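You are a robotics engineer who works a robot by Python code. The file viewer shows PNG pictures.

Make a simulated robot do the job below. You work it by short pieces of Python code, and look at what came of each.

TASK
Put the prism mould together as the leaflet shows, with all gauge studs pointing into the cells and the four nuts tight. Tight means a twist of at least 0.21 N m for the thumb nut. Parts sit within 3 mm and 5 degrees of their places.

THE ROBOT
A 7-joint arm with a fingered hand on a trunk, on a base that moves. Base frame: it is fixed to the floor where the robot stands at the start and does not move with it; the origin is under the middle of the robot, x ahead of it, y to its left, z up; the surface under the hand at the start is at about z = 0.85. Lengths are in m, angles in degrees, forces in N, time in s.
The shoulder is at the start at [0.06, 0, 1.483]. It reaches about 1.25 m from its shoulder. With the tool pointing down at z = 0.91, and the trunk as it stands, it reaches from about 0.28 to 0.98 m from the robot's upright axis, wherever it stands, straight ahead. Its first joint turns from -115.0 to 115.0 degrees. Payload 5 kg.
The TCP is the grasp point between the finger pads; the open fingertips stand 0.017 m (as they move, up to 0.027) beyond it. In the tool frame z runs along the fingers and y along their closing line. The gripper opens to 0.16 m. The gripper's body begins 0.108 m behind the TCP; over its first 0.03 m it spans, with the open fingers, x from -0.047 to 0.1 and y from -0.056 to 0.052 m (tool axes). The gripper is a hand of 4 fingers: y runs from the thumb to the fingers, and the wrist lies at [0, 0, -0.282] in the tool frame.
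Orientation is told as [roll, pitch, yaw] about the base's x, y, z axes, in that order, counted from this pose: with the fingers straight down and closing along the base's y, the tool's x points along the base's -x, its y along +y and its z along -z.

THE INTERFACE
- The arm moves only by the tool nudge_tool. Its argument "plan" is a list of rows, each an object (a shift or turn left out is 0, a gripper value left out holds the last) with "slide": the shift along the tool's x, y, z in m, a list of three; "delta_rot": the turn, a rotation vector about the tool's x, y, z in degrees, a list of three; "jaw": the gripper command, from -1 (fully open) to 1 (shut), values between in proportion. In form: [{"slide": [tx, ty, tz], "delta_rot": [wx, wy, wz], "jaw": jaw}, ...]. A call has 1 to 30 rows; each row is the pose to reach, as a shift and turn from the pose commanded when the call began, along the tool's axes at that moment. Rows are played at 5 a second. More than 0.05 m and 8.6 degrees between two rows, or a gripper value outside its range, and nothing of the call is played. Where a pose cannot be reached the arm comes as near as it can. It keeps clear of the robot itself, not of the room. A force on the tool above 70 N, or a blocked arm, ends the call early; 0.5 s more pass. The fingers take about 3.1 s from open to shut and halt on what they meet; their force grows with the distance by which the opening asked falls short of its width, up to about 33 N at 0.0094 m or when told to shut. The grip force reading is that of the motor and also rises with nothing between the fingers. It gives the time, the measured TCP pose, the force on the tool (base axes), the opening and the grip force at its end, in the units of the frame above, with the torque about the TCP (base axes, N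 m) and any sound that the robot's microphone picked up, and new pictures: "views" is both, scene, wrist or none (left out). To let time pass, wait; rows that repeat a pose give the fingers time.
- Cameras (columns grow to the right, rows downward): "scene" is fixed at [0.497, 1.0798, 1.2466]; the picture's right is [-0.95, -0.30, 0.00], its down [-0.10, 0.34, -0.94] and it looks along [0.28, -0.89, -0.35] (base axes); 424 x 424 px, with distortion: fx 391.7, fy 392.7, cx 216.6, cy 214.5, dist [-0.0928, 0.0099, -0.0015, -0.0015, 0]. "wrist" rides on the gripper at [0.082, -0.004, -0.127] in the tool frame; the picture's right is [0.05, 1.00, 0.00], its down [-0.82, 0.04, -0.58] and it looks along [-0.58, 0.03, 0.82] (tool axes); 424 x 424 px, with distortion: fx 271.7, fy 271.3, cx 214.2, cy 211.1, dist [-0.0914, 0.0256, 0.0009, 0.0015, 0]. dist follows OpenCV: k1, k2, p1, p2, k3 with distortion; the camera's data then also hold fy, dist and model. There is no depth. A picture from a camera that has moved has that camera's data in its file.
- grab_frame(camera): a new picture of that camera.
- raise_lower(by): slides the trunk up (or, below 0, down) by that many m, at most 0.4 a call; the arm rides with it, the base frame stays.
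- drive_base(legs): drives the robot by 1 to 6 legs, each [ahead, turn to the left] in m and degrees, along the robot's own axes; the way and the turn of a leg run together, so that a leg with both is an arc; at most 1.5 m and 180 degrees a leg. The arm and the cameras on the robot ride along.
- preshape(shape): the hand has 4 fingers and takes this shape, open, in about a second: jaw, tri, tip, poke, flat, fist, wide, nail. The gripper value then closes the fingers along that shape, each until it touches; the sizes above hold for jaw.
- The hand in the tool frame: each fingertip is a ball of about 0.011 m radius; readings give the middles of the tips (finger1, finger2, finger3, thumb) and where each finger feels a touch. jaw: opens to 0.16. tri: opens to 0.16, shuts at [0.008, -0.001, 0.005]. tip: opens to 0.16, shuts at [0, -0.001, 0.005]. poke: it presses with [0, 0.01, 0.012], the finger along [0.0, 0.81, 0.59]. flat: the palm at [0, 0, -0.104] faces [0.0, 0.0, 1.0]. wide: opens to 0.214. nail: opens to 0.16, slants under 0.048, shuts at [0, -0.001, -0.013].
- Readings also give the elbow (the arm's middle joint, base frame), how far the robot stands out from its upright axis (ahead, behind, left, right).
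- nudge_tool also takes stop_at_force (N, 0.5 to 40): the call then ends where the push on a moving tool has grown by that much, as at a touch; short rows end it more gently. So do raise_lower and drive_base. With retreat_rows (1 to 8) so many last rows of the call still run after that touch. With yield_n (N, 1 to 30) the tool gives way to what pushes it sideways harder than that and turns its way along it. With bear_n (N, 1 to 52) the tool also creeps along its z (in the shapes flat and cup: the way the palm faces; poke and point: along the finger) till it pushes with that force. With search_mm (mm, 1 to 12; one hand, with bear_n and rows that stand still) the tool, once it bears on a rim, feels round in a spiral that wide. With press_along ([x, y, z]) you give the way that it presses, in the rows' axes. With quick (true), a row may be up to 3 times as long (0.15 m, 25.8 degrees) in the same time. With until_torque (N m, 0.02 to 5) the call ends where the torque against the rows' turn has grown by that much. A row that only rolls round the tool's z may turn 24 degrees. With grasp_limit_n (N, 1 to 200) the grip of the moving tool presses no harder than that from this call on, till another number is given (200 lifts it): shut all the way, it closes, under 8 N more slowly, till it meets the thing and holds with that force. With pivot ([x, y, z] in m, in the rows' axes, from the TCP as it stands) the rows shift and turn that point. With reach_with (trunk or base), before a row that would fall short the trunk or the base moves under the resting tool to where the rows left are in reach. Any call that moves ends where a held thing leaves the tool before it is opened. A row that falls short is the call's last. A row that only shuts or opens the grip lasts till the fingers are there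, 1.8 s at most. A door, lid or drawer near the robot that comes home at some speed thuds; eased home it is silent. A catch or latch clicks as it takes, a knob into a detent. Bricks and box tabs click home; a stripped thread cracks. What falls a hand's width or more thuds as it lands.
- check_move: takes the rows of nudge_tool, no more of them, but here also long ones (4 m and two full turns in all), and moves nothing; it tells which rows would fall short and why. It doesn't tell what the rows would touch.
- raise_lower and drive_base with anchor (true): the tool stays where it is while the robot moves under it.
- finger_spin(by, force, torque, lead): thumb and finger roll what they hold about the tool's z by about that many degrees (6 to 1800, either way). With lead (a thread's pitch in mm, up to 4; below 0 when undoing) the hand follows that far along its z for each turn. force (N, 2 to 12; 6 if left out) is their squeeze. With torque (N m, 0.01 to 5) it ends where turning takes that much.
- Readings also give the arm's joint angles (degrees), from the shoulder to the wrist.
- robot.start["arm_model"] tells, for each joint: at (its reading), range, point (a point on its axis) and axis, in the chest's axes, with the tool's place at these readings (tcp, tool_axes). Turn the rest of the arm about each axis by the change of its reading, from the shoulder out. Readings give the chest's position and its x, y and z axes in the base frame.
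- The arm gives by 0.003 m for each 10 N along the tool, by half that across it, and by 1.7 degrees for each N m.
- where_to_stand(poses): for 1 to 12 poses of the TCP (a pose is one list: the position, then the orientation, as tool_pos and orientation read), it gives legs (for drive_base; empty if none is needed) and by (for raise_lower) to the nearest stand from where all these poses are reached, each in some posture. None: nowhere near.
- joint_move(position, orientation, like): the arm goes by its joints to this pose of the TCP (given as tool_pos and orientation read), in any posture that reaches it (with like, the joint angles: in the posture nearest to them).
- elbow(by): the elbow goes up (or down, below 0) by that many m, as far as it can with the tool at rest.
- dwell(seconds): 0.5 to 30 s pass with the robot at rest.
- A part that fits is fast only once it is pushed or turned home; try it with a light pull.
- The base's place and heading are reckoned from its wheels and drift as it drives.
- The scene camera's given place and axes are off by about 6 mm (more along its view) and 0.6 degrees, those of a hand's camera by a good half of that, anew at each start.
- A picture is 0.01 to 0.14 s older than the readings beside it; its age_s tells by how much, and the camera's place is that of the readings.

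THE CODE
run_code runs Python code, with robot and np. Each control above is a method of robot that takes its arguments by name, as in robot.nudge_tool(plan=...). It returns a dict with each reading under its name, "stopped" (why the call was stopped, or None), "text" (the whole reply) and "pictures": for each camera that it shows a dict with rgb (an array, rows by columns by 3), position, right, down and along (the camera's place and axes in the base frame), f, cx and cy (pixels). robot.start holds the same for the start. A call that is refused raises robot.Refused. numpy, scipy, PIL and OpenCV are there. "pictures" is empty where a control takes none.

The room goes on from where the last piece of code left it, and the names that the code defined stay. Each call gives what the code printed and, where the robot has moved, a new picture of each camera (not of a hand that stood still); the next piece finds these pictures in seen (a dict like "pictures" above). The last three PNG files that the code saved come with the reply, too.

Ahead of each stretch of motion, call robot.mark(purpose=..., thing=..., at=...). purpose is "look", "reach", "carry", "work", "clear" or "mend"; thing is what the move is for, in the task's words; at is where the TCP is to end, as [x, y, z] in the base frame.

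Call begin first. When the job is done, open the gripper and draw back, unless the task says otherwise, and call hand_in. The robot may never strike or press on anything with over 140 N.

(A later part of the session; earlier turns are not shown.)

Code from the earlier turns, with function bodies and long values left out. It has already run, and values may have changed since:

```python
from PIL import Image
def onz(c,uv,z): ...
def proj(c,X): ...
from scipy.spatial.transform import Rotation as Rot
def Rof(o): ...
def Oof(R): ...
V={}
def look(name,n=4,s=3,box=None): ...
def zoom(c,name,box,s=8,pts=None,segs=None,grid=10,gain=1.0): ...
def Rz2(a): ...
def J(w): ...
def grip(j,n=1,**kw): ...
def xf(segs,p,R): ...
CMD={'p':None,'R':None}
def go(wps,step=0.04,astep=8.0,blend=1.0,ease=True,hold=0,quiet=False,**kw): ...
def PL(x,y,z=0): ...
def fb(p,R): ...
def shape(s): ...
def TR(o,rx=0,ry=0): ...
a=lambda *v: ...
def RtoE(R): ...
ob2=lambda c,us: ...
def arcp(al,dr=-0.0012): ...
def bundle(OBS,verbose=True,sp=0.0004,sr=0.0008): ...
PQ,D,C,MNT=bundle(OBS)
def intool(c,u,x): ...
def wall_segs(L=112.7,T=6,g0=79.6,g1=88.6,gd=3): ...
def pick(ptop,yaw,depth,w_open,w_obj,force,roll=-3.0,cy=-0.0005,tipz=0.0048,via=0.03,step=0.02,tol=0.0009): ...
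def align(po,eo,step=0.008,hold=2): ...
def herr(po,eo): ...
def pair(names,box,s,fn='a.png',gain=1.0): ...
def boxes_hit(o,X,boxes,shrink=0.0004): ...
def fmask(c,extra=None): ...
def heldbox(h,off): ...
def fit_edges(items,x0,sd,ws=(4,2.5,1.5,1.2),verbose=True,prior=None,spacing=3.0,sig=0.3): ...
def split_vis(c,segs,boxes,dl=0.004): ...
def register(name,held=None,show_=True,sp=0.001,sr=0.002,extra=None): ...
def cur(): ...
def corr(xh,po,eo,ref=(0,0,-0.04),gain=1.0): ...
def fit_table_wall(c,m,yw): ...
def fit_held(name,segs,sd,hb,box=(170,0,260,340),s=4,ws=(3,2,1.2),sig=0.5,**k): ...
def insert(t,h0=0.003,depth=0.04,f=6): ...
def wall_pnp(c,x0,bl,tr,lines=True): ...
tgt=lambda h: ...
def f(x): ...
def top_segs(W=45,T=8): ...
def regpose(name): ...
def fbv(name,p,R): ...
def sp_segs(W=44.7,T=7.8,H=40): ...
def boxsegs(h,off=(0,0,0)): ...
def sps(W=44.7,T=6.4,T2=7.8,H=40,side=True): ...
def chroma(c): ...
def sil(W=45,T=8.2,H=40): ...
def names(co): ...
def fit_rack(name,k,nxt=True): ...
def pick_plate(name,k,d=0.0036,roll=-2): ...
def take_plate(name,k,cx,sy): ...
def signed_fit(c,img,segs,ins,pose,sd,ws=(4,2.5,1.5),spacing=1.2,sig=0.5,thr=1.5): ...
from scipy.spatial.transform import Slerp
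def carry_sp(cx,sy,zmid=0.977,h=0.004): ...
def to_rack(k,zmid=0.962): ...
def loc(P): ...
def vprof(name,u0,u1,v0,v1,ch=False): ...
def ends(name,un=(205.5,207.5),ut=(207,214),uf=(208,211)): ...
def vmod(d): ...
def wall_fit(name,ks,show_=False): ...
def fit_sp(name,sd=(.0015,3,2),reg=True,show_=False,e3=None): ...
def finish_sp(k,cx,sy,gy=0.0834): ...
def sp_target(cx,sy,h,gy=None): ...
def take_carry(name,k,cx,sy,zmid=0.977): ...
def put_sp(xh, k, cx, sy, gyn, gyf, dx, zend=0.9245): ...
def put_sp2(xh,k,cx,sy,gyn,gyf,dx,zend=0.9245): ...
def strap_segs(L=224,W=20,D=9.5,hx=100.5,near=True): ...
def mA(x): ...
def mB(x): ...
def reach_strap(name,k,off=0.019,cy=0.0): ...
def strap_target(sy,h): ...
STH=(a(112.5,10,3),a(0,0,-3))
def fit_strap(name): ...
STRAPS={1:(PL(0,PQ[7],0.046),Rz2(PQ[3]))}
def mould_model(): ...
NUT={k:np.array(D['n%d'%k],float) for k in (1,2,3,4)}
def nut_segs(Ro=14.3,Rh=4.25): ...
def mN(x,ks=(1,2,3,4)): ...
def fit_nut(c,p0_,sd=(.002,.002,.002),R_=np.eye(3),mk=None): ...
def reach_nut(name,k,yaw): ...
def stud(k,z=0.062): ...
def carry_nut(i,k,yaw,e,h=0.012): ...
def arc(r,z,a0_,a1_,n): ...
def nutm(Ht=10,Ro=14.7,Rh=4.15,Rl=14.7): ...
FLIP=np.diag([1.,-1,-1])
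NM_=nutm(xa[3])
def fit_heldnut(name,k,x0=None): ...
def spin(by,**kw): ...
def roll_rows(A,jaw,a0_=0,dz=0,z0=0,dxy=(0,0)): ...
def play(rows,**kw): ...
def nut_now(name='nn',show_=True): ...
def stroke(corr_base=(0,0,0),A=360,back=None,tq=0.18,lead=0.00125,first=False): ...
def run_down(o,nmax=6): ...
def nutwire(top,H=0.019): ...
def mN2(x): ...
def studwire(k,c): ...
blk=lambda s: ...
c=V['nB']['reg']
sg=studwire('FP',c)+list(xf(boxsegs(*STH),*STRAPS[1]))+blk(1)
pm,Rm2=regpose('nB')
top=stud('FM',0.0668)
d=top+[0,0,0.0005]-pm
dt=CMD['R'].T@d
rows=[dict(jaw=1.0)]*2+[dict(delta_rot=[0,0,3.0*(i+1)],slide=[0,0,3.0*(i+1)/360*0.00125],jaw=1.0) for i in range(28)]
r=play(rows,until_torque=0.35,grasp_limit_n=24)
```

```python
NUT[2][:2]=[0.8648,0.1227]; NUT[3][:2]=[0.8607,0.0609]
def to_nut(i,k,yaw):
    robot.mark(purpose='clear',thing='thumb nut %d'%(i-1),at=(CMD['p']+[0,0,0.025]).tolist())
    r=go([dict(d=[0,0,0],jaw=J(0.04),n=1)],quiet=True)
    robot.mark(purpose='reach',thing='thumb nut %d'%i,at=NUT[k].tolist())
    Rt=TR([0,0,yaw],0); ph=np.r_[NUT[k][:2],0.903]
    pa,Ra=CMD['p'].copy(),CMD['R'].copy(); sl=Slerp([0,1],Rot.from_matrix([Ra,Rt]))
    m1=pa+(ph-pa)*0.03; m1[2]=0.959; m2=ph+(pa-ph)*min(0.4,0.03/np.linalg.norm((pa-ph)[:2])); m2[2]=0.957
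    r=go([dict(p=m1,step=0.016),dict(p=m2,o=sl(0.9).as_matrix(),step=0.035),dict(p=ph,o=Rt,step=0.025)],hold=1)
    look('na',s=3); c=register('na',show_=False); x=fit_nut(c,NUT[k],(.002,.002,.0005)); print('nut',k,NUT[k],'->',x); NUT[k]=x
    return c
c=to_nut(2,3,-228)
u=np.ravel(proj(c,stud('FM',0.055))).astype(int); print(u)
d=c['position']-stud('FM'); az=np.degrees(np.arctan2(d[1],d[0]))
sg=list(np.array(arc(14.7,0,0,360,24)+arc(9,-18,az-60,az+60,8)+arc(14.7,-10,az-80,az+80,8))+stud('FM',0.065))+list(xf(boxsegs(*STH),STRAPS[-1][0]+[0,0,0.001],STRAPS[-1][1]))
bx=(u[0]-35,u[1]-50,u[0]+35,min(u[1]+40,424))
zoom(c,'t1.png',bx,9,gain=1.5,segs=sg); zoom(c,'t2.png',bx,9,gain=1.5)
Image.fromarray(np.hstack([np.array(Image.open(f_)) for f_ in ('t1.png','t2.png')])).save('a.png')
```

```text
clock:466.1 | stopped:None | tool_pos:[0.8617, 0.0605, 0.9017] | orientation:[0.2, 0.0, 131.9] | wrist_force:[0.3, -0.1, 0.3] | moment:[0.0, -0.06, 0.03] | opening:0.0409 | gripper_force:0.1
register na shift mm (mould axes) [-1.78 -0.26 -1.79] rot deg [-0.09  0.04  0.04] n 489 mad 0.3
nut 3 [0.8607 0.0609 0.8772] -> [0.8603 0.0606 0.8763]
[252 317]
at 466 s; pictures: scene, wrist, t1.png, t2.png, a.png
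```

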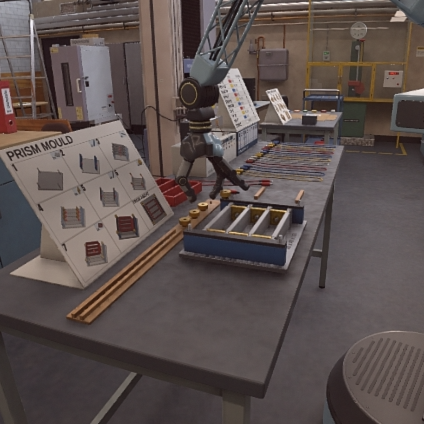

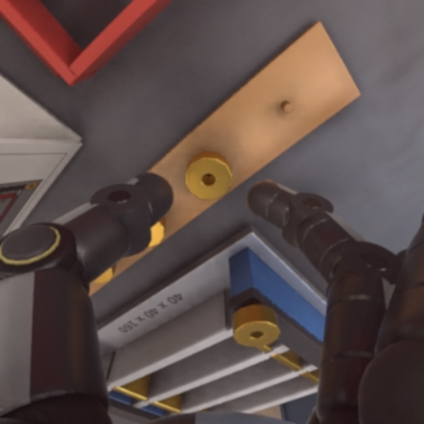

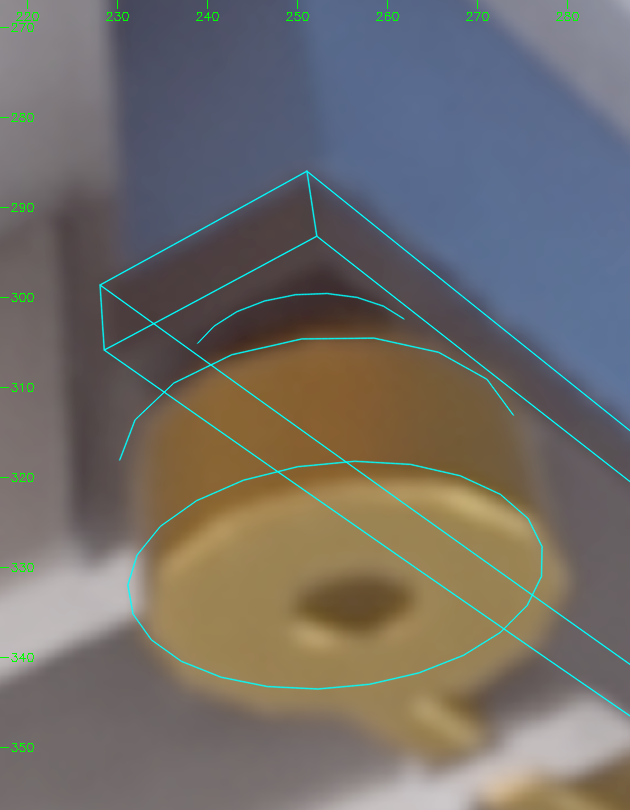

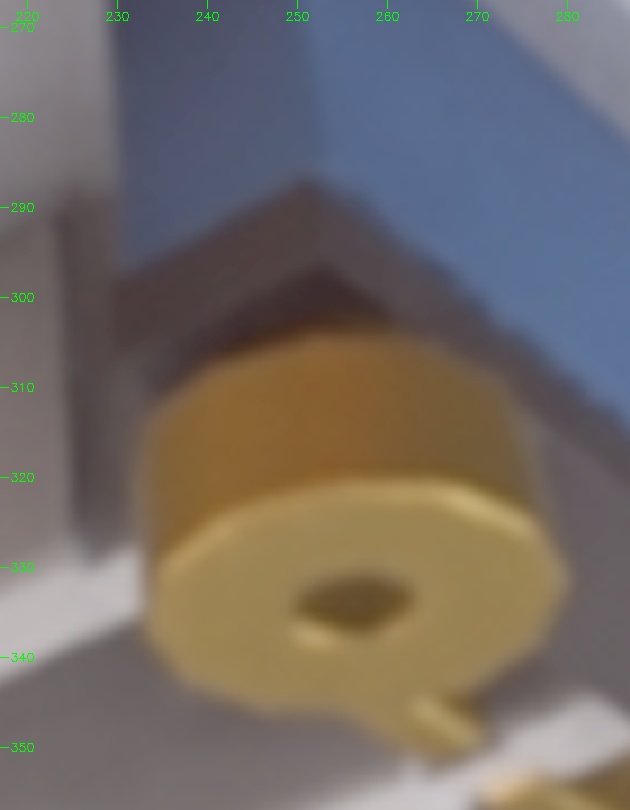

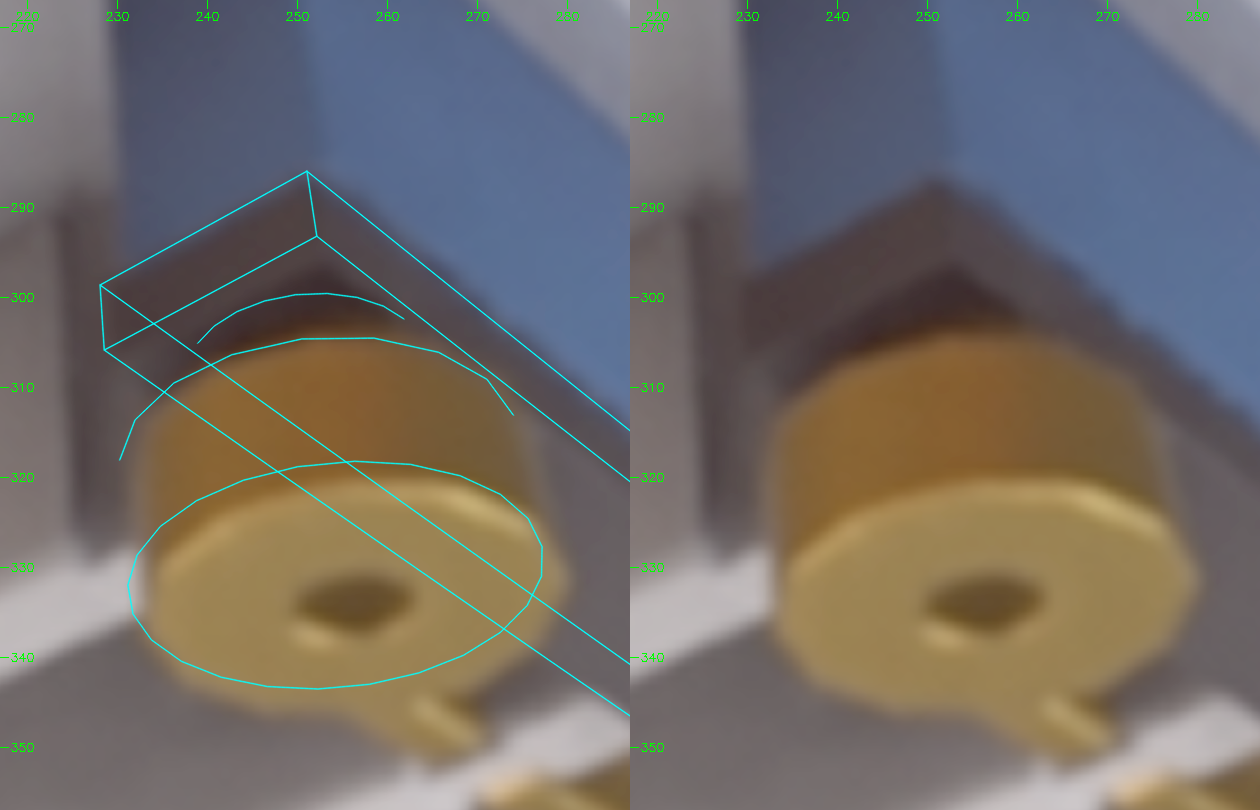

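```python
def carry_nut(i,k,yaw0,yaw,e,h=0.010):
    r=grip(1.0,2,grasp_limit_n=10)
    robot.mark(purpose='carry',thing='thumb nut %d'%i,at=(stud(k)+[0,0,0.012]).tolist())
    R=TR([0,0,yaw],0); p=stud(k)+[0,0,0.019+h]-R@np.array([0,-0.0013,0.0])
    pa=CMD['p'].copy(); Y=lambda f_:TR([0,0,yaw0+(yaw-yaw0)*f_],0)
    m1=pa+(p-pa)*0.12; m1[2]=0.964; m2=pa+(p-pa)*0.5; m2[2]=0.97; m3=pa+(p-pa)*0.9; m3[2]=0.966
    r=go([dict(d=[0,0,0.012],step=0.007),dict(d=[0,0,0.048],step=0.018),dict(p=m1,o=Y(0.15)),dict(p=m2,o=Y(0.55)),dict(p=m3,o=Y(0.93)),dict(p=p,o=R,step=0.018)],step=0.033,hold=1)
    look('nh',s=1); print(r.get("joints allow a turn about the tool's z of"),r['joint angles']); return r
NUT[3][2]=0.877
e=reach_nut('na',3,-228)
if abs(e[0])<0.002 and abs(e[1]+0.0018)<0.002:
    r=carry_nut(2,'NM',-228,-105,e)
    Pn,Rn,B=fit_heldnut('nh','NM'); print('top',loc(Pn))
```

```text
[-0.1, 0.0, 0.3] None [[0.0293, 0.1222, -0.0128], [0.0001, 0.0297, 0.0057], [-0.0297, 0.1227, -0.0123], [-0.0006, -0.0334, 0.0041]]
nut top in tool frame mm [-0.3 -2.6  2.7] [0.8614 0.0629 0.877 ]
clock:469.3 | stopped:None | tool_pos:[0.8606, 0.0599, 0.8795] | orientation:[-0.2, 0.2, 131.7] | wrist_force:[0.9, 0.2, 0.1] | moment:[0.01, -0.03, 0.02] | opening:0.0272 | gripper_force:10.2
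    mean force [0.66, 0.45, 0.05]
    touch [None, [-0.0015, 0.0143, 0.0058], None, [-0.0019, -0.0147, 0.0041]]
clock:474.1 | stopped:None | tool_pos:[0.5846, 0.1113, 0.9583] | orientation:[-0.4, 0.0, -105.5] | wrist_force:[0.8, -0.8, -0.8] | moment:[-0.02, -0.01, 0.05] | opening:0.0269 | gripper_force:10.3
    touch [None, [-0.0014, 0.0154, 0.0067], None, [-0.0003, -0.0148, 0.0046]]
[210.0, -280.0] [-41.9, 33.0, 0.9, 139.2, -2.2, 8.1, 39.8]
register nh shift mm (mould axes) [0.22 0.92 0.81] rot deg [ 0.03 -0.02 -0.04] n 594 mad 0.23
nut in tool [ 0.66 -0.38 -0.88  0.45 -1.51] axis [ 0.005 -0.028  1.   ] bottom [ -98.7 -115.8   74.8] stud model [-100.4 -118.6   62. ]
top [ -98.6 -116.4   93.8]
at 474 s; pictures: scene, wrist, t2.png, t3.png, held.png
```

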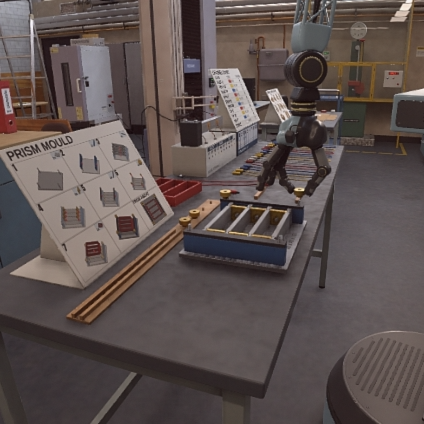

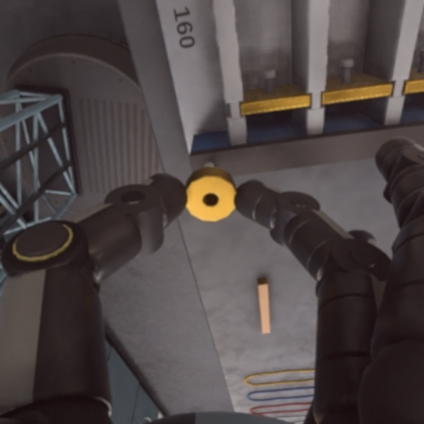

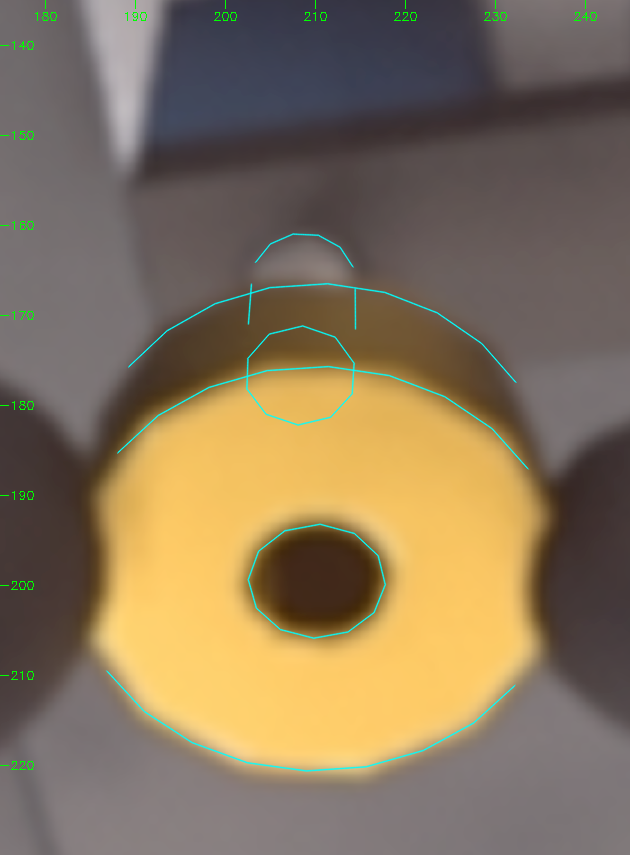

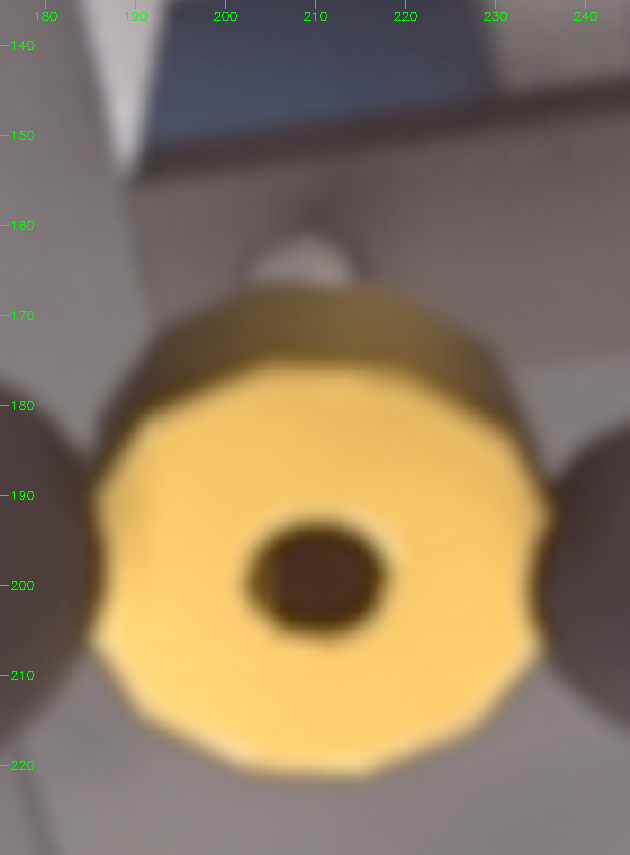

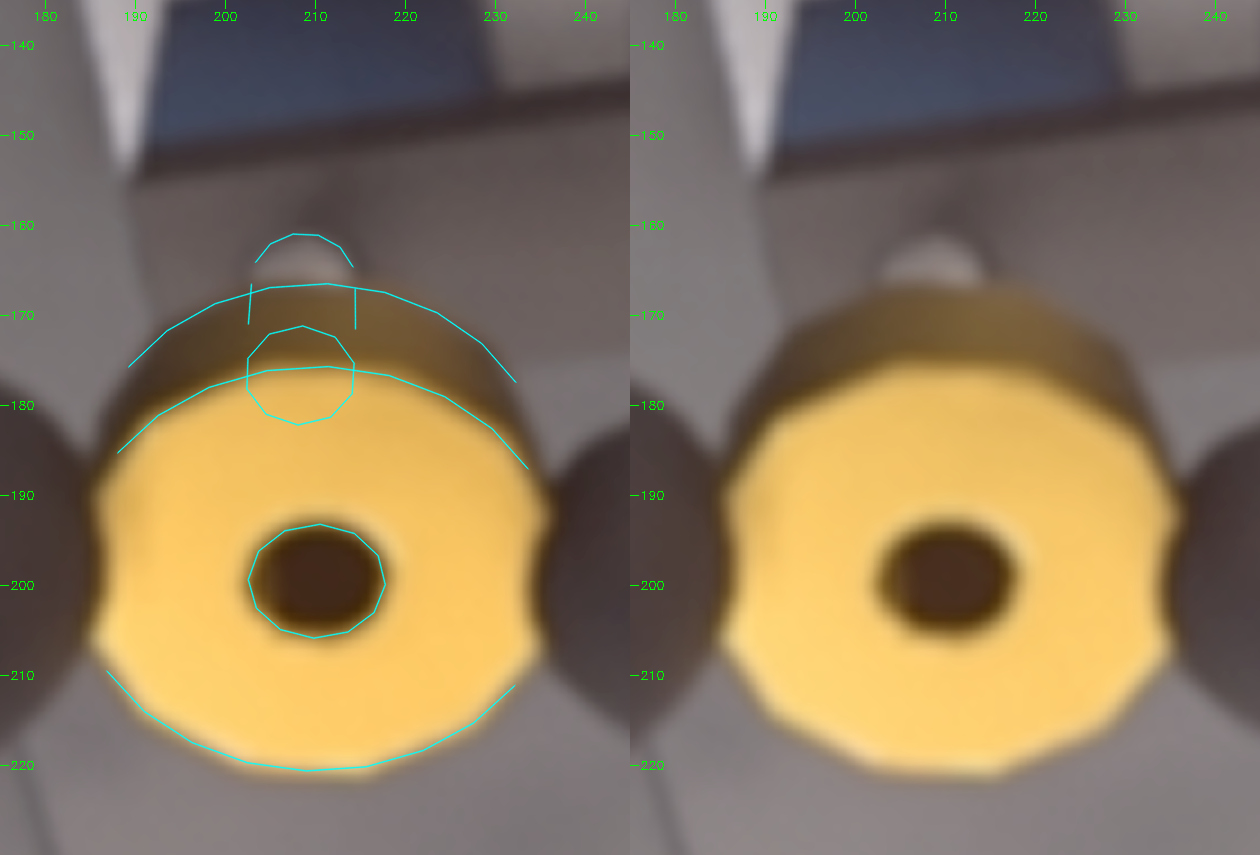

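```python
def lower_nut(k,dxy,zstop):
    pt=CMD['p']+Rz2(PQ[3])@a(dxy[0],dxy[1],0); R=Rof([0,0,Oof(CMD['R'])[2]])
    r=go([dict(p=np.r_[pt[:2],0.9505],step=0.004),dict(d=a(0,0,-6),step=0.002),dict(d=a(0,0,-8),step=0.003)],stop_at_force=3)
    look('nh2',s=1); Pn,Rn,B=fit_heldnut('nh2',k); print('top',loc(Pn)); return r
r=lower_nut('NM',(-1.6,-1.5),0.94)
```

```text
clock:475.7 | stopped:stopped in row 6: the force on the tool changed by as much as was asked; the commanded pose now lies on the row's line, as far along as the tool got | tool_pos:[0.5838, 0.1095, 0.9486] | orientation:[-0.4, 0.0, -105.5] | wrist_force:[0.1, 0.5, 0.8] | moment:[-0.03, -0.03, -0.02] | opening:0.0266 | gripper_force:10.4
    touch [None, [-0.0009, 0.0144, 0.0055], None, [-0.0006, -0.0148, 0.0039]]
    stopped in row 6 the force on the tool changed by as much as was asked; the commanded pose now lies on the row's line, as far along as the tool got
register nh2 shift mm (mould axes) [-0.38 -0.09  0.66] rot deg [ 0.01  0.05 -0.  ] n 540 mad 0.26
nut in tool [ 0.55 -0.38 -1.14  0.13 -1.83] axis [ 0.001 -0.032  0.999] bottom [-101.4 -118.    66. ] stud model [-100.4 -118.6   62. ]
top [-101.3 -118.6   85. ]
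at 476 s; pictures: scene, wrist, t2.png, t3.png, held.png
```

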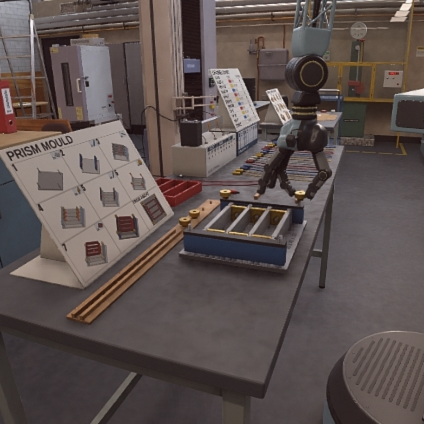

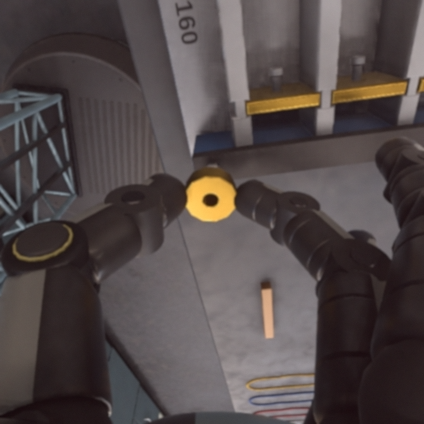

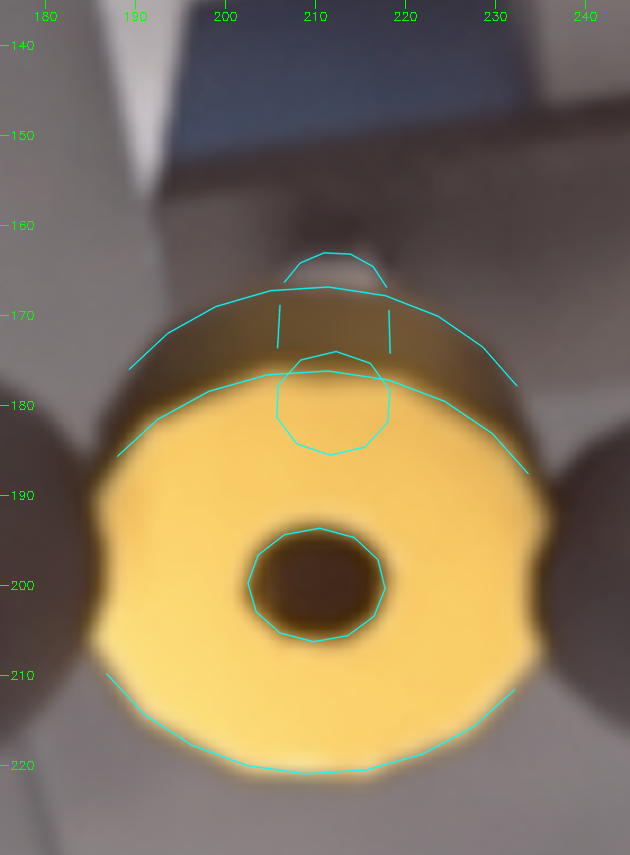

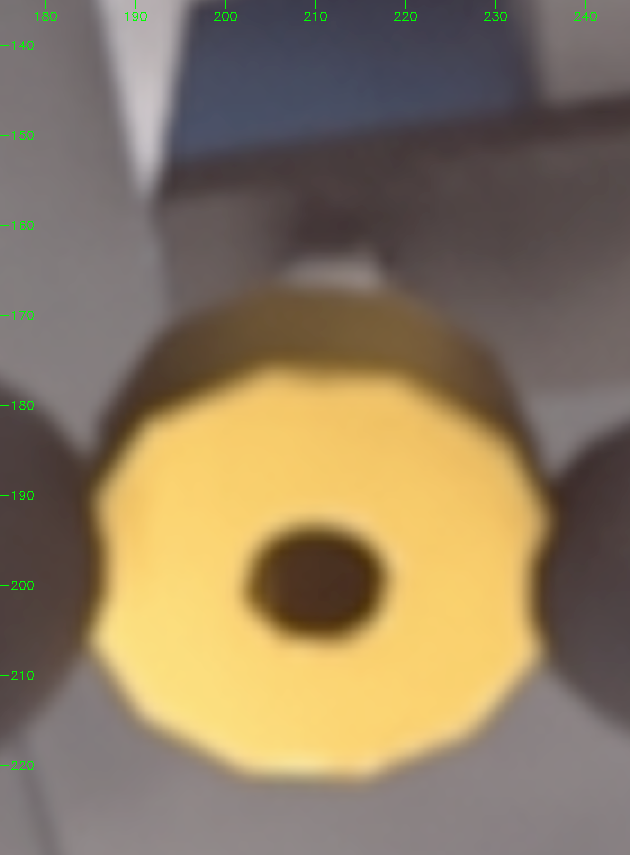

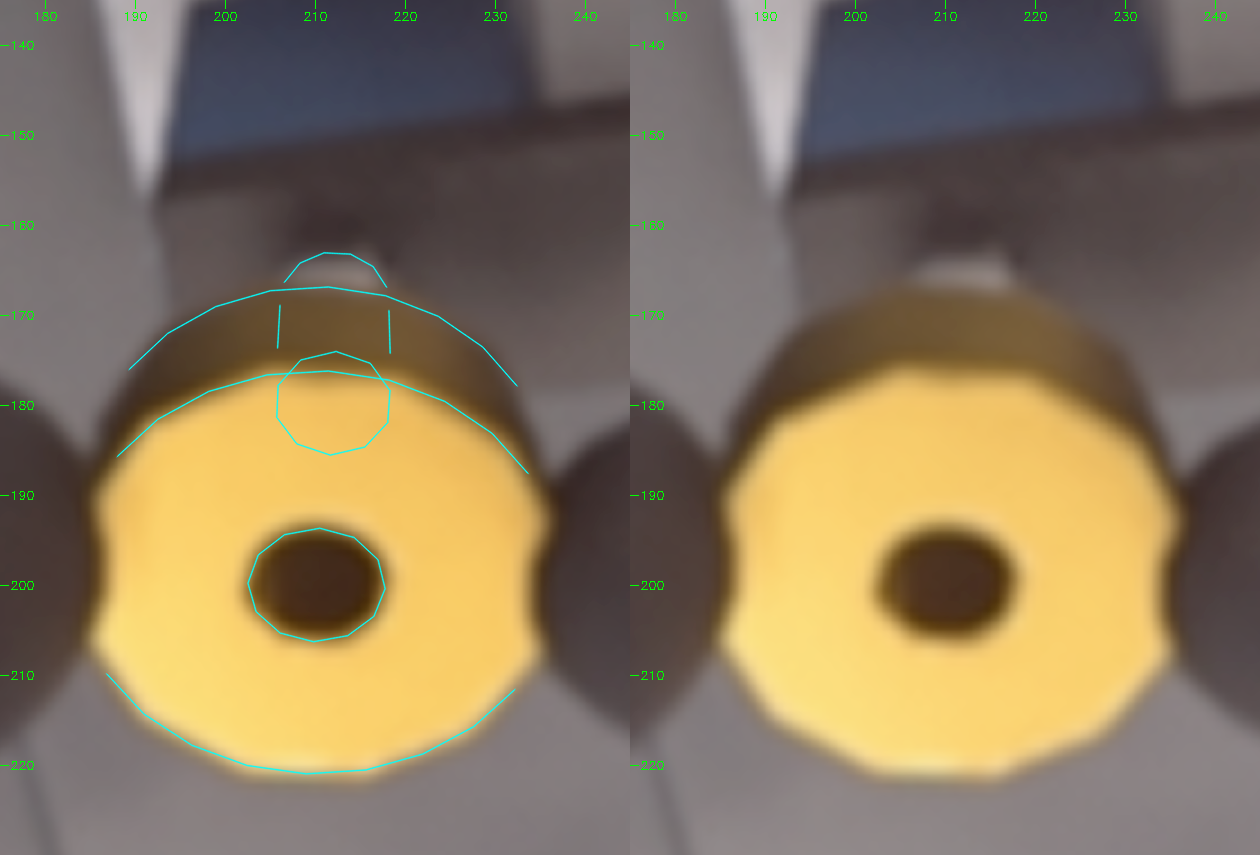

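```python
c=V['nh2']['reg']; Pq=onz(c,(210.1,199.7),PQ[2]+0.0825); print(loc(Pq))
Bq=Pq+Rn@[0,0,-0.02]*0.6+np.array([0,0,-0.008]); print(loc(Bq))
d=stud('NM')-Bq; d[2]=0; print(d*1000)
dn=(CMD['R'].T@np.array([0,0,-1.])).tolist(); z0=CMD['p'][2]
r=go([dict(d=d*1.1,n=5)],ease=False,hold=4,bear_n=2.5,press_along=dn)
print('sank',z0-CMD['p'][2])
look('nh2',s=1); Pn,Rn,B=fit_heldnut('nh2','NM'); print('top',loc(Pn))
```

```text
[-101.6 -119.9   82.5]
[-101.6 -119.6   62.5]
[1.2798 0.9424 0.    ]
clock:477.8 | stopped:None | tool_pos:[0.5835, 0.1101, 0.944] | orientation:[-0.4, 0.0, -105.5] | wrist_force:[0.3, 0.2, -0.7] | moment:[0.0, -0.01, -0.02] | opening:0.0266 | gripper_force:10.1
    mean force [0.03, 0.02, -0.71]
    touch [None, [-0.0006, 0.0148, 0.0062], None, [-0.0011, -0.0158, 0.0048]]
sank 0.004089624079294141
register nh2 shift mm (mould axes) [-0.06 -0.53 -2.54] rot deg [-0.04  0.07  0.01] n 509 mad 0.19
nut in tool [ 0.92 -0.4  -1.41  0.47 -2.1 ] axis [ 0.008 -0.037  0.999] bottom [ -99.9 -117.1   59.6] stud model [-100.4 -118.6   62. ]
top [ -99.8 -117.8   78.5]
at 478 s; pictures: scene, wrist, t2.png, t3.png, held.png
```

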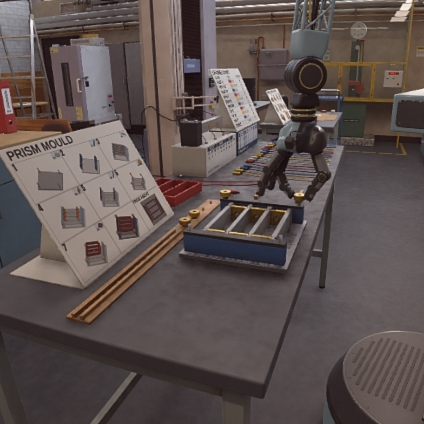

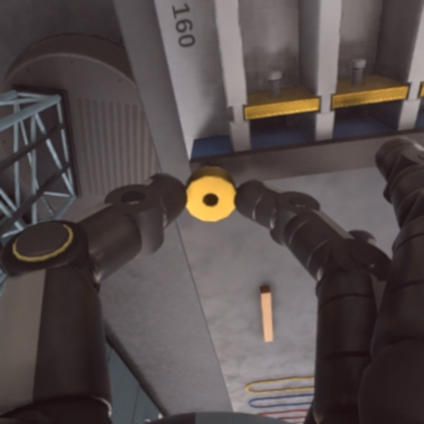

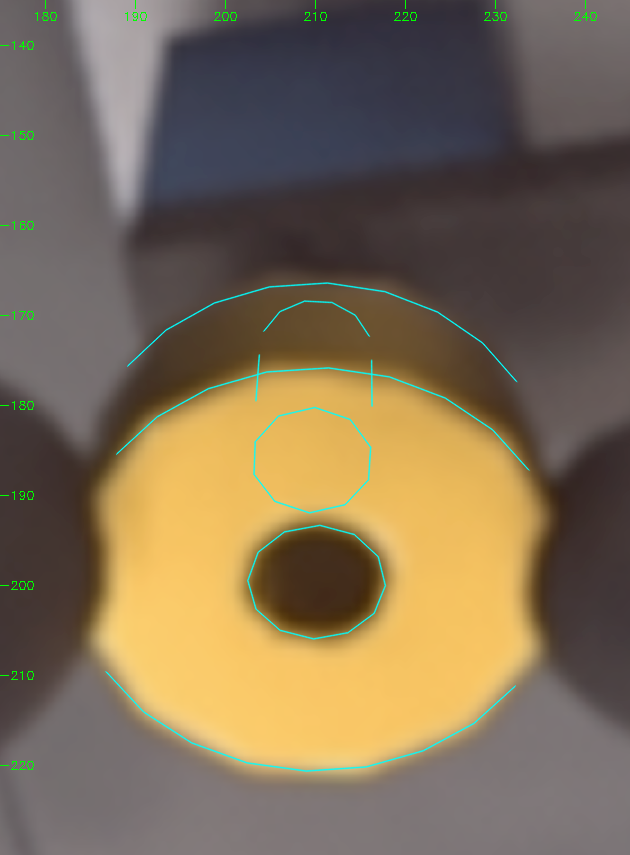

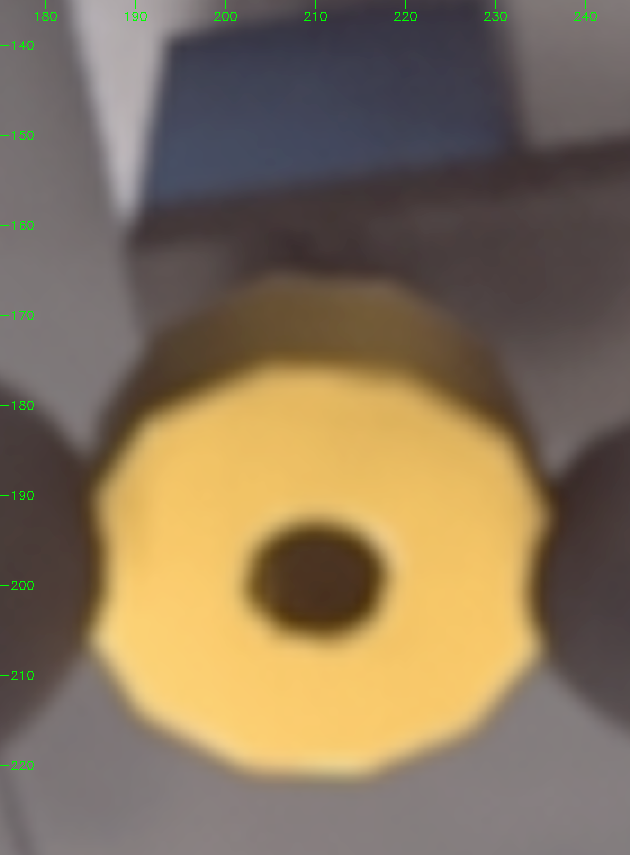

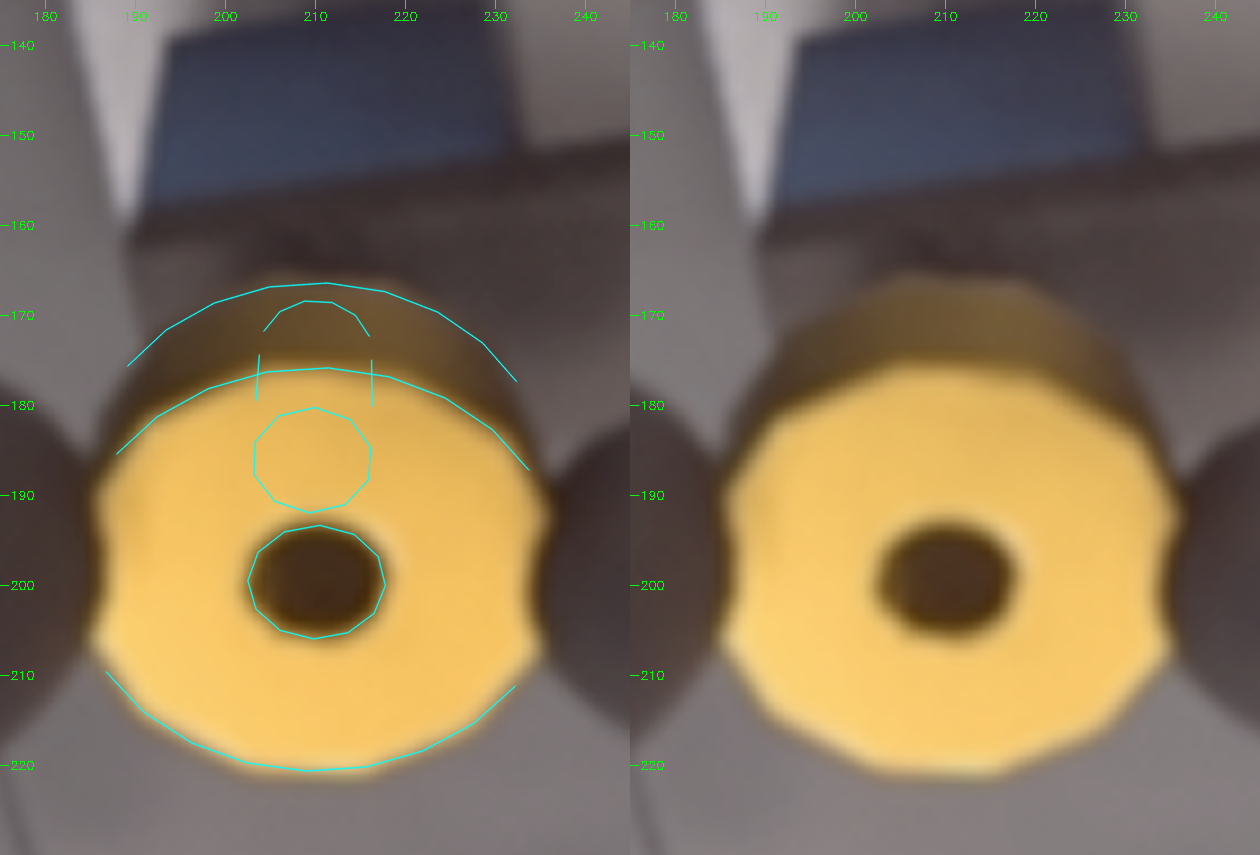

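```python
r=go([dict(d=a(0,0,-7),step=0.003)],stop_at_force=2.5,ease=False)
robot.mark(purpose='work',thing='thumb nut 2',at=(stud('NM')+[0,0,0.006]).tolist())
def start_nut(A):
    n=int(np.ceil(A/16)); rows=[dict(delta_rot=[0,0,A*(i+1)/n],jaw=1.0) for i in range(n)]
    r=play(rows,bear_n=2.0,until_torque=0.15); x=nut_now(); return r,CMD['R']@x
r,o=start_nut(160)
print(r.get("joints allow a turn about the tool's z of"))
```

```text
clock:479.0 | stopped:stopped in row 3: the force on the tool changed by as much as was asked; the commanded pose now lies on the row's line, as far along as the tool got | tool_pos:[0.5845, 0.11, 0.9386] | orientation:[-0.2, 0.1, -105.5] | wrist_force:[-0.3, 3.4, -2.6] | moment:[0.0, 0.01, 0.01] | opening:0.0267 | gripper_force:9.7
    touch [None, [-0.0004, 0.0151, 0.0061], None, [0.0004, -0.0147, 0.0052]]
    stopped in row 3 the force on the tool changed by as much as was asked; the commanded pose now lies on the row's line, as far along as the tool got
clock:482.0 | stopped:None | tool_pos:[0.5855, 0.11, 0.939] | orientation:[0.0, -0.4, 94.3] | wrist_force:[-0.1, -2.5, 0.8] | moment:[0.0, -0.01, -0.02] | opening:0.0266 | gripper_force:10.5
    touch [None, [-0.0002, 0.0151, 0.0062], None, [-0.0006, -0.0149, 0.0037]]
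   joints [-61.6, 37.7, -21.1, 139.1, 69.4, 14.0, 131.2]
   nut top in tool mm [0.  0.3 1. ] base z 0.9383
[50.0, -360.0]
at 482 s; pictures: scene, wrist, nn.png, held.png
```

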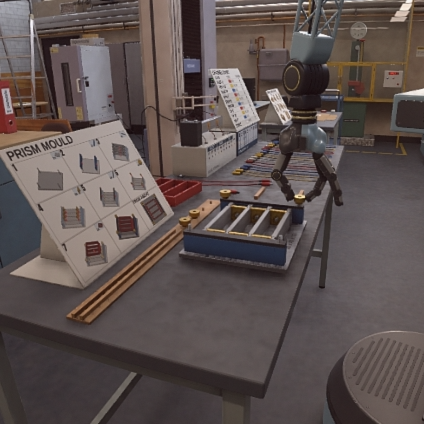

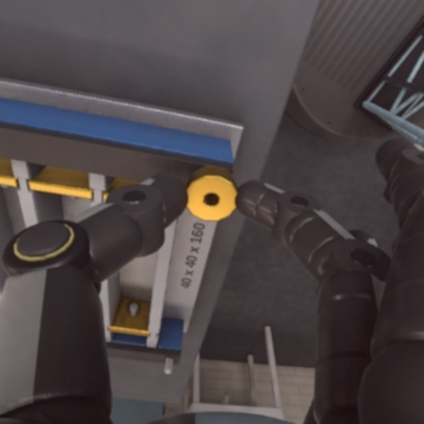

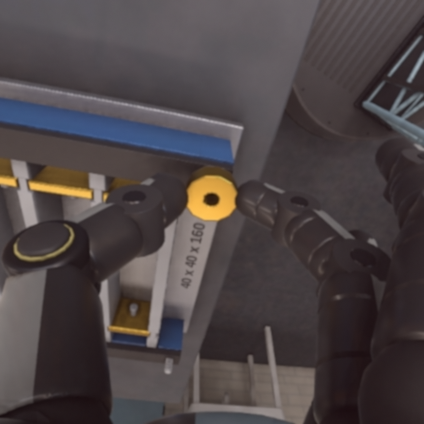

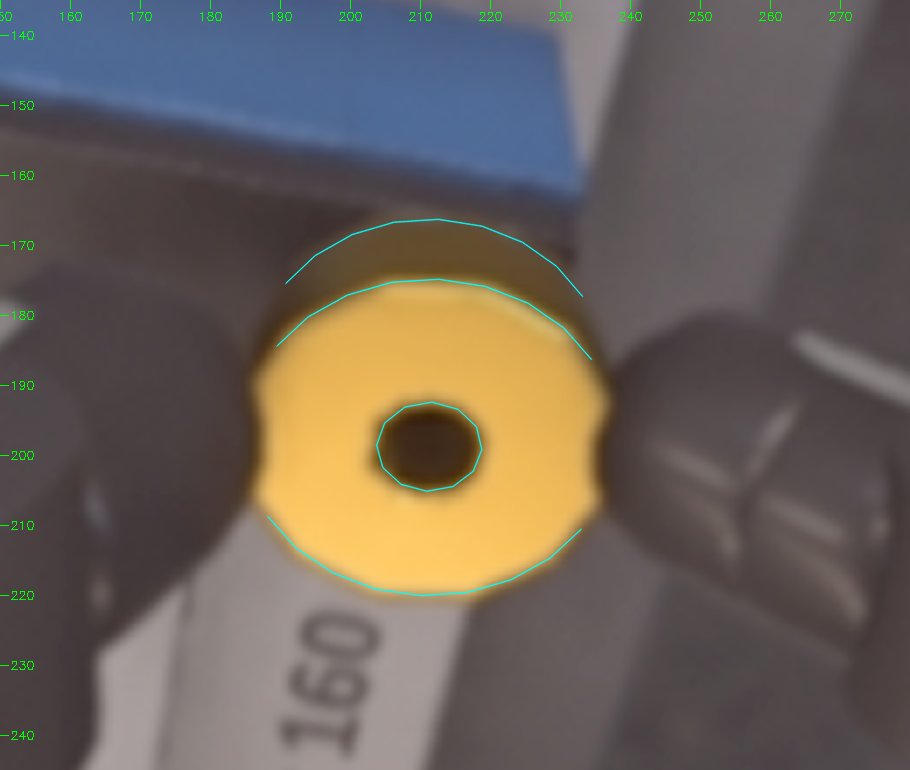

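```python
def bore(k,name='nn'):
    c=register(name,show_=False); pc,Rcm=regpose(name)
    x=fit_edges([(lambda x:c,lambda x:xf(NM_,pc+Rcm@x[:3],Rcm@FLIP),None)],np.zeros(3),[.002,.002,.002],spacing=1.2,ws=(5,3,2,1.2),verbose=False)
    uv=np.ravel(proj(c,pc+Rcm@x)); best=min(((np.linalg.norm(np.ravel(proj(c,stud(k,z)))-uv),z) for z in np.arange(0.06,0.08,0.0001))); print('nut top over plate by ray',np.round(best,4))
    zoom(c,'bore.png',(195,185,230,215),20,gain=1.6)
def run3(o,n=3):
    for i in range(n):
        cb=np.clip(np.r_[0.5*o[:2],0.5*(o[2]+0.0005)],-0.001,0.001)
        r,o=stroke(cb)
        if r['stopped'] or abs(r['moment'][2])>0.1: print('torque',r['moment']); break
    return r,o
r,o=run3(o); bore('NM')
```

```text
clock:487.0 | stopped:None | tool_pos:[0.5856, 0.1104, 0.9384] | orientation:[0.3, 0.1, 94.9] | wrist_force:[-0.3, -0.1, 0.3] | moment:[-0.05, -0.01, 0.03] | opening:0.0365 | gripper_force:0.1
   joints [-15.0, 40.4, 30.5, 138.8, -75.6, 19.9, -91.4]
   nut top in tool mm [ 1.6  0.7 -0.8] base z 0.9397
clock:491.6 | stopped:None | tool_pos:[0.5838, 0.109, 0.9381] | orientation:[0.0, -0.4, 94.5] | wrist_force:[-1.4, -2.2, 0.7] | moment:[-0.02, 0.04, 0.02] | opening:0.026 | gripper_force:8.9
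    touch [None, [0.0013, 0.0138, 0.0061], None, [-0.0013, -0.0137, 0.003]]
   joints [-60.8, 37.8, -20.1, 139.1, 69.7, 13.3, 130.6]
   nut top in tool mm [ 0.7 -0.1 -0.2] base z 0.9373
   offsets (nut - tcp, base mm) [-0.5 -1.6  0.8] [ 0.2 -0.7  0.2]
clock:496.6 | stopped:None | tool_pos:[0.5852, 0.1091, 0.9384] | orientation:[0.1, -0.2, 94.9] | wrist_force:[0.5, -0.2, -0.3] | moment:[0.03, -0.01, 0.01] | opening:0.0373 | gripper_force:0.0
   joints [-15.0, 40.6, 30.2, 138.9, -76.7, 19.4, -90.5]
   nut top in tool mm [ 1.  -0.2 -0.1] base z 0.9392
clock:501.7 | stopped:None | tool_pos:[0.5837, 0.1107, 0.9361] | orientation:[0.1, -0.3, 94.2] | wrist_force:[-2.4, -0.1, 0.6] | moment:[0.02, 0.0, 0.03] | opening:0.0236 | gripper_force:9.3
    touch [None, [-0.0001, 0.0138, 0.0058], None, [-0.0001, -0.0136, 0.0037]]
   joints [-60.1, 37.7, -19.4, 139.0, 68.6, 13.0, 131.8]
   nut top in tool mm [ 0.8 -0.4 -0.3] base z 0.9373
   offsets (nut - tcp, base mm) [ 0.3 -1.   0.1] [ 0.4 -0.8  0.3]
clock:506.6 | stopped:None | tool_pos:[0.586, 0.1075, 0.9361] | orientation:[0.2, -0.3, 94.9] | wrist_force:[0.2, 0.2, 0.1] | moment:[0.0, 0.0, 0.04] | opening:0.0371 | gripper_force:0.1
   joints [-14.3, 40.9, 30.7, 138.9, -77.0, 19.7, -90.5]
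   nut top in tool mm [ 0.2  0.6 -0.3] base z 0.9369
clock:511.5 | stopped:None | tool_pos:[0.5862, 0.1106, 0.9357] | orientation:[-0.1, -0.2, 94.2] | wrist_force:[-1.9, 1.8, 0.4] | moment:[-0.02, 0.02, 0.03] | opening:0.0232 | gripper_force:9.4
    touch [None, [-0.0002, 0.0137, 0.0059], None, [-0.0002, -0.0126, 0.0037]]
   joints [-59.0, 37.7, -18.3, 139.0, 68.2, 12.3, 132.0]
   nut top in tool mm [0.1 0.3 0.4] base z 0.935
   offsets (nut - tcp, base mm) [-0.6 -0.2  0.3] [-0.3 -0.1 -0.4]
register nn shift mm (mould axes) [-1.66  1.92 -2.79] rot deg [0.16 0.05 0.23] n 483 mad 0.24
nut top over plate by ray [0.7939 0.0675]
at 512 s; pictures: scene, wrist, nn.png, held.png, bore.png
```

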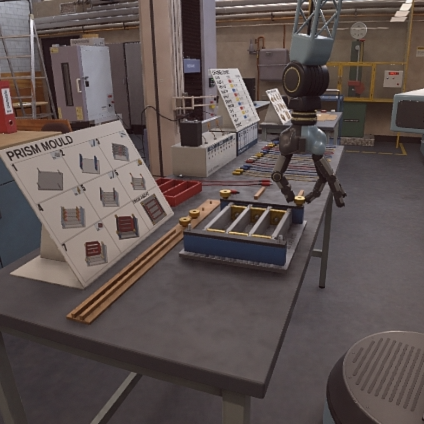

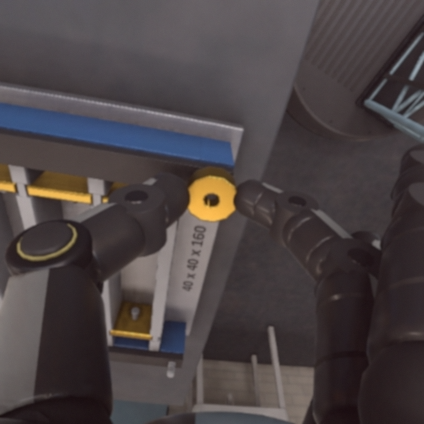

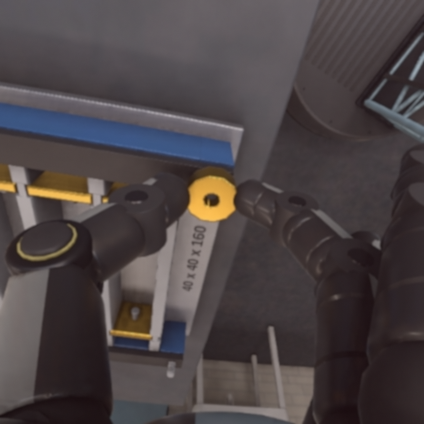

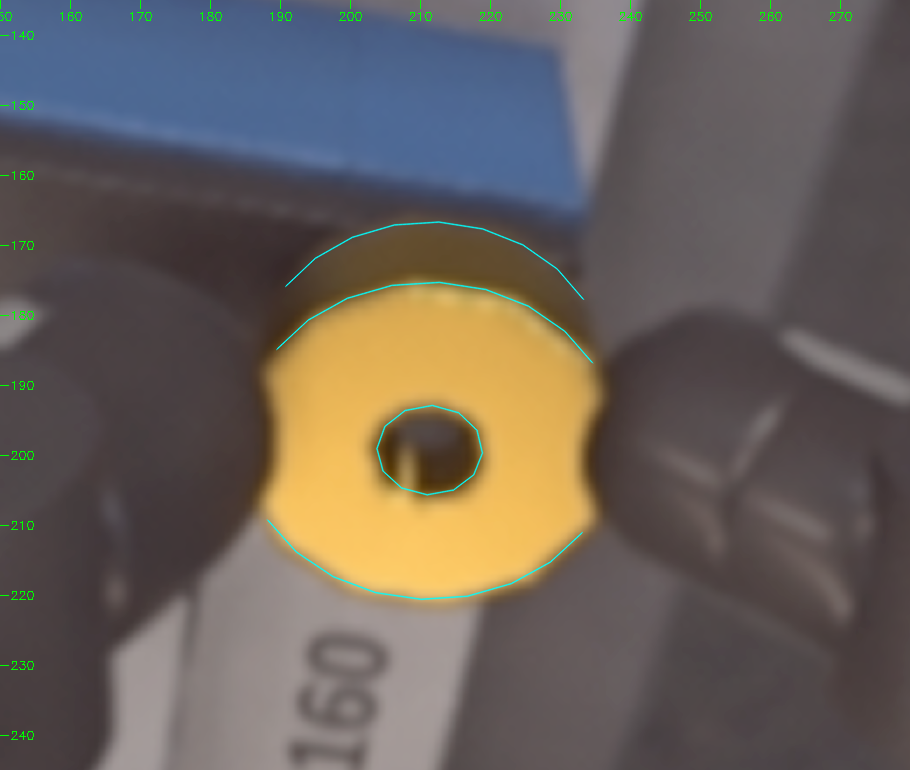

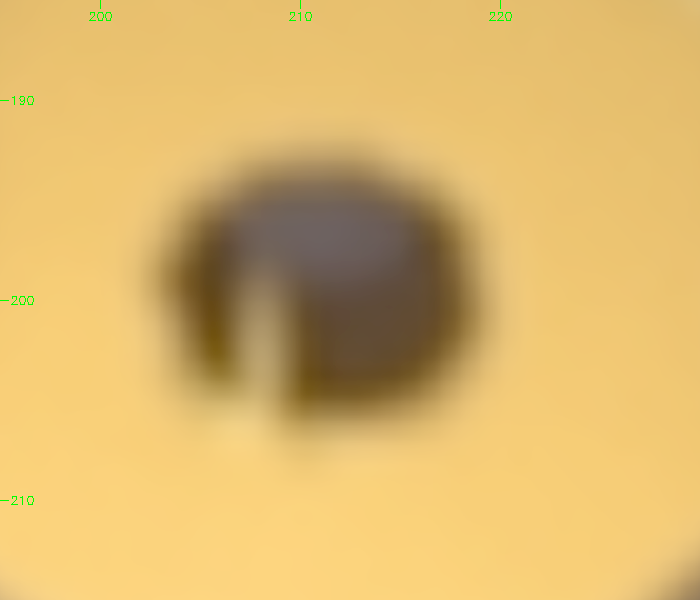

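```python
def tq_now():
    return np.mean([robot.grab_frame(camera='wrist').get('moment',[0,0,np.nan])[2] for i in range(1)])
def final_stroke(o,back=360):
    cb=np.clip(np.r_[0.5*o[:2],0.5*(o[2]+0.0005)],-0.001,0.001); d=CMD['R'].T@cb
    r=play([dict(jaw=J(0.037))]+roll_rows(-back,J(0.037),dz=d[2],dxy=d[:2]))
    x1=nut_now(show_=False); done=0
    for j in range(2):
        A=back/2-3; n=int(np.ceil(A/13))
        rows=([dict(jaw=1.0)] if j==0 else [])+[dict(delta_rot=[0,0,A*(i+1)/n],slide=[0,0,A*(i+1)/n/360*0.00125],jaw=1.0) for i in range(n)]
        r=play(rows,until_torque=0.2,grasp_limit_n=20)
        if r['stopped'] or r['moment'][2]>0.12: break
    return r
r=final_stroke(o)
print(r['text'][:420]); x=nut_now(); o=CMD['R']@x
```

```text
clock:516.8 | stopped:None | tool_pos:[0.5846, 0.1093, 0.9361] | orientation:[0.3, -0.2, 94.9] | wrist_force:[-0.1, -0.4, -0.4] | moment:[0.04, -0.01, -0.01] | opening:0.0362 | gripper_force:0.1
   joints [-15.0, 40.7, 30.1, 138.9, -76.9, 19.5, -90.3]
   nut top in tool mm [-0.3 -0.3  0.8] base z 0.9362
clock:521.1 | stopped:None | tool_pos:[0.5836, 0.1092, 0.9362] | orientation:[0.1, 0.2, -82.8] | wrist_force:[-5.1, 5.8, 0.2] | moment:[0.02, 0.04, 0.03] | opening:0.0206 | gripper_force:19.7
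    touch [None, [-0.0001, 0.0139, 0.0059], None, [-0.0002, -0.0131, 0.0047]]
   joints [-40.1, 36.1, 2.5, 139.1, -13.8, 4.9, 28.3]
clock:524.6 | stopped:stopped in row 14: the torque grew by the amount asked; the commanded pose is now the measured one | tool_pos:[0.5841, 0.1097, 0.9353] | orientation:[-0.1, -0.1, 102.3] | wrist_force:[-0.4, -1.4, 0.4] | moment:[-0.01, 0.0, 0.3] | opening:0.0205 | gripper_force:20.6
    touch [None, [-0.0008, 0.0139, 0.0063], None, [-0.0002, -0.0136, 0.0052]]
    stopped in row 14 the torque grew by the amount asked; the commanded pose is now the measured one
   joints [-57.5, 37.4, -16.4, 139.0, 66.0, 11.0, 126.0]
clock: 524.6
tool_pos: [0.5841, 0.1097, 0.9353]
orientation: [-0.1, -0.1, 102.3]
wrist_force: [-0.4, -1.4, 0.4]
moment: [-0.01, 0.0, 0.3]
opening: 0.0205
gripper_force: 20.6
shape: tip
fingertips: [[0.0297, 0.0973, 0.0044], [0.0003, 0.021, 0.0066], [-0.0301, 0.0937, 0.0041], [0.0005, -0.0235, 0.0041]]
touch: [-, [-0.0008, 0.0139, 0.0063], -, [-0.0002, -0.0136, 0.0052]]
joint angles: [-57.5, 37.4, -16.4, 139.0, 66.0, 
   nut top in tool mm [ 0.6 -0.2 -0. ] base z 0.9356
at 525 s; pictures: scene, wrist, nn.png, held.png
```

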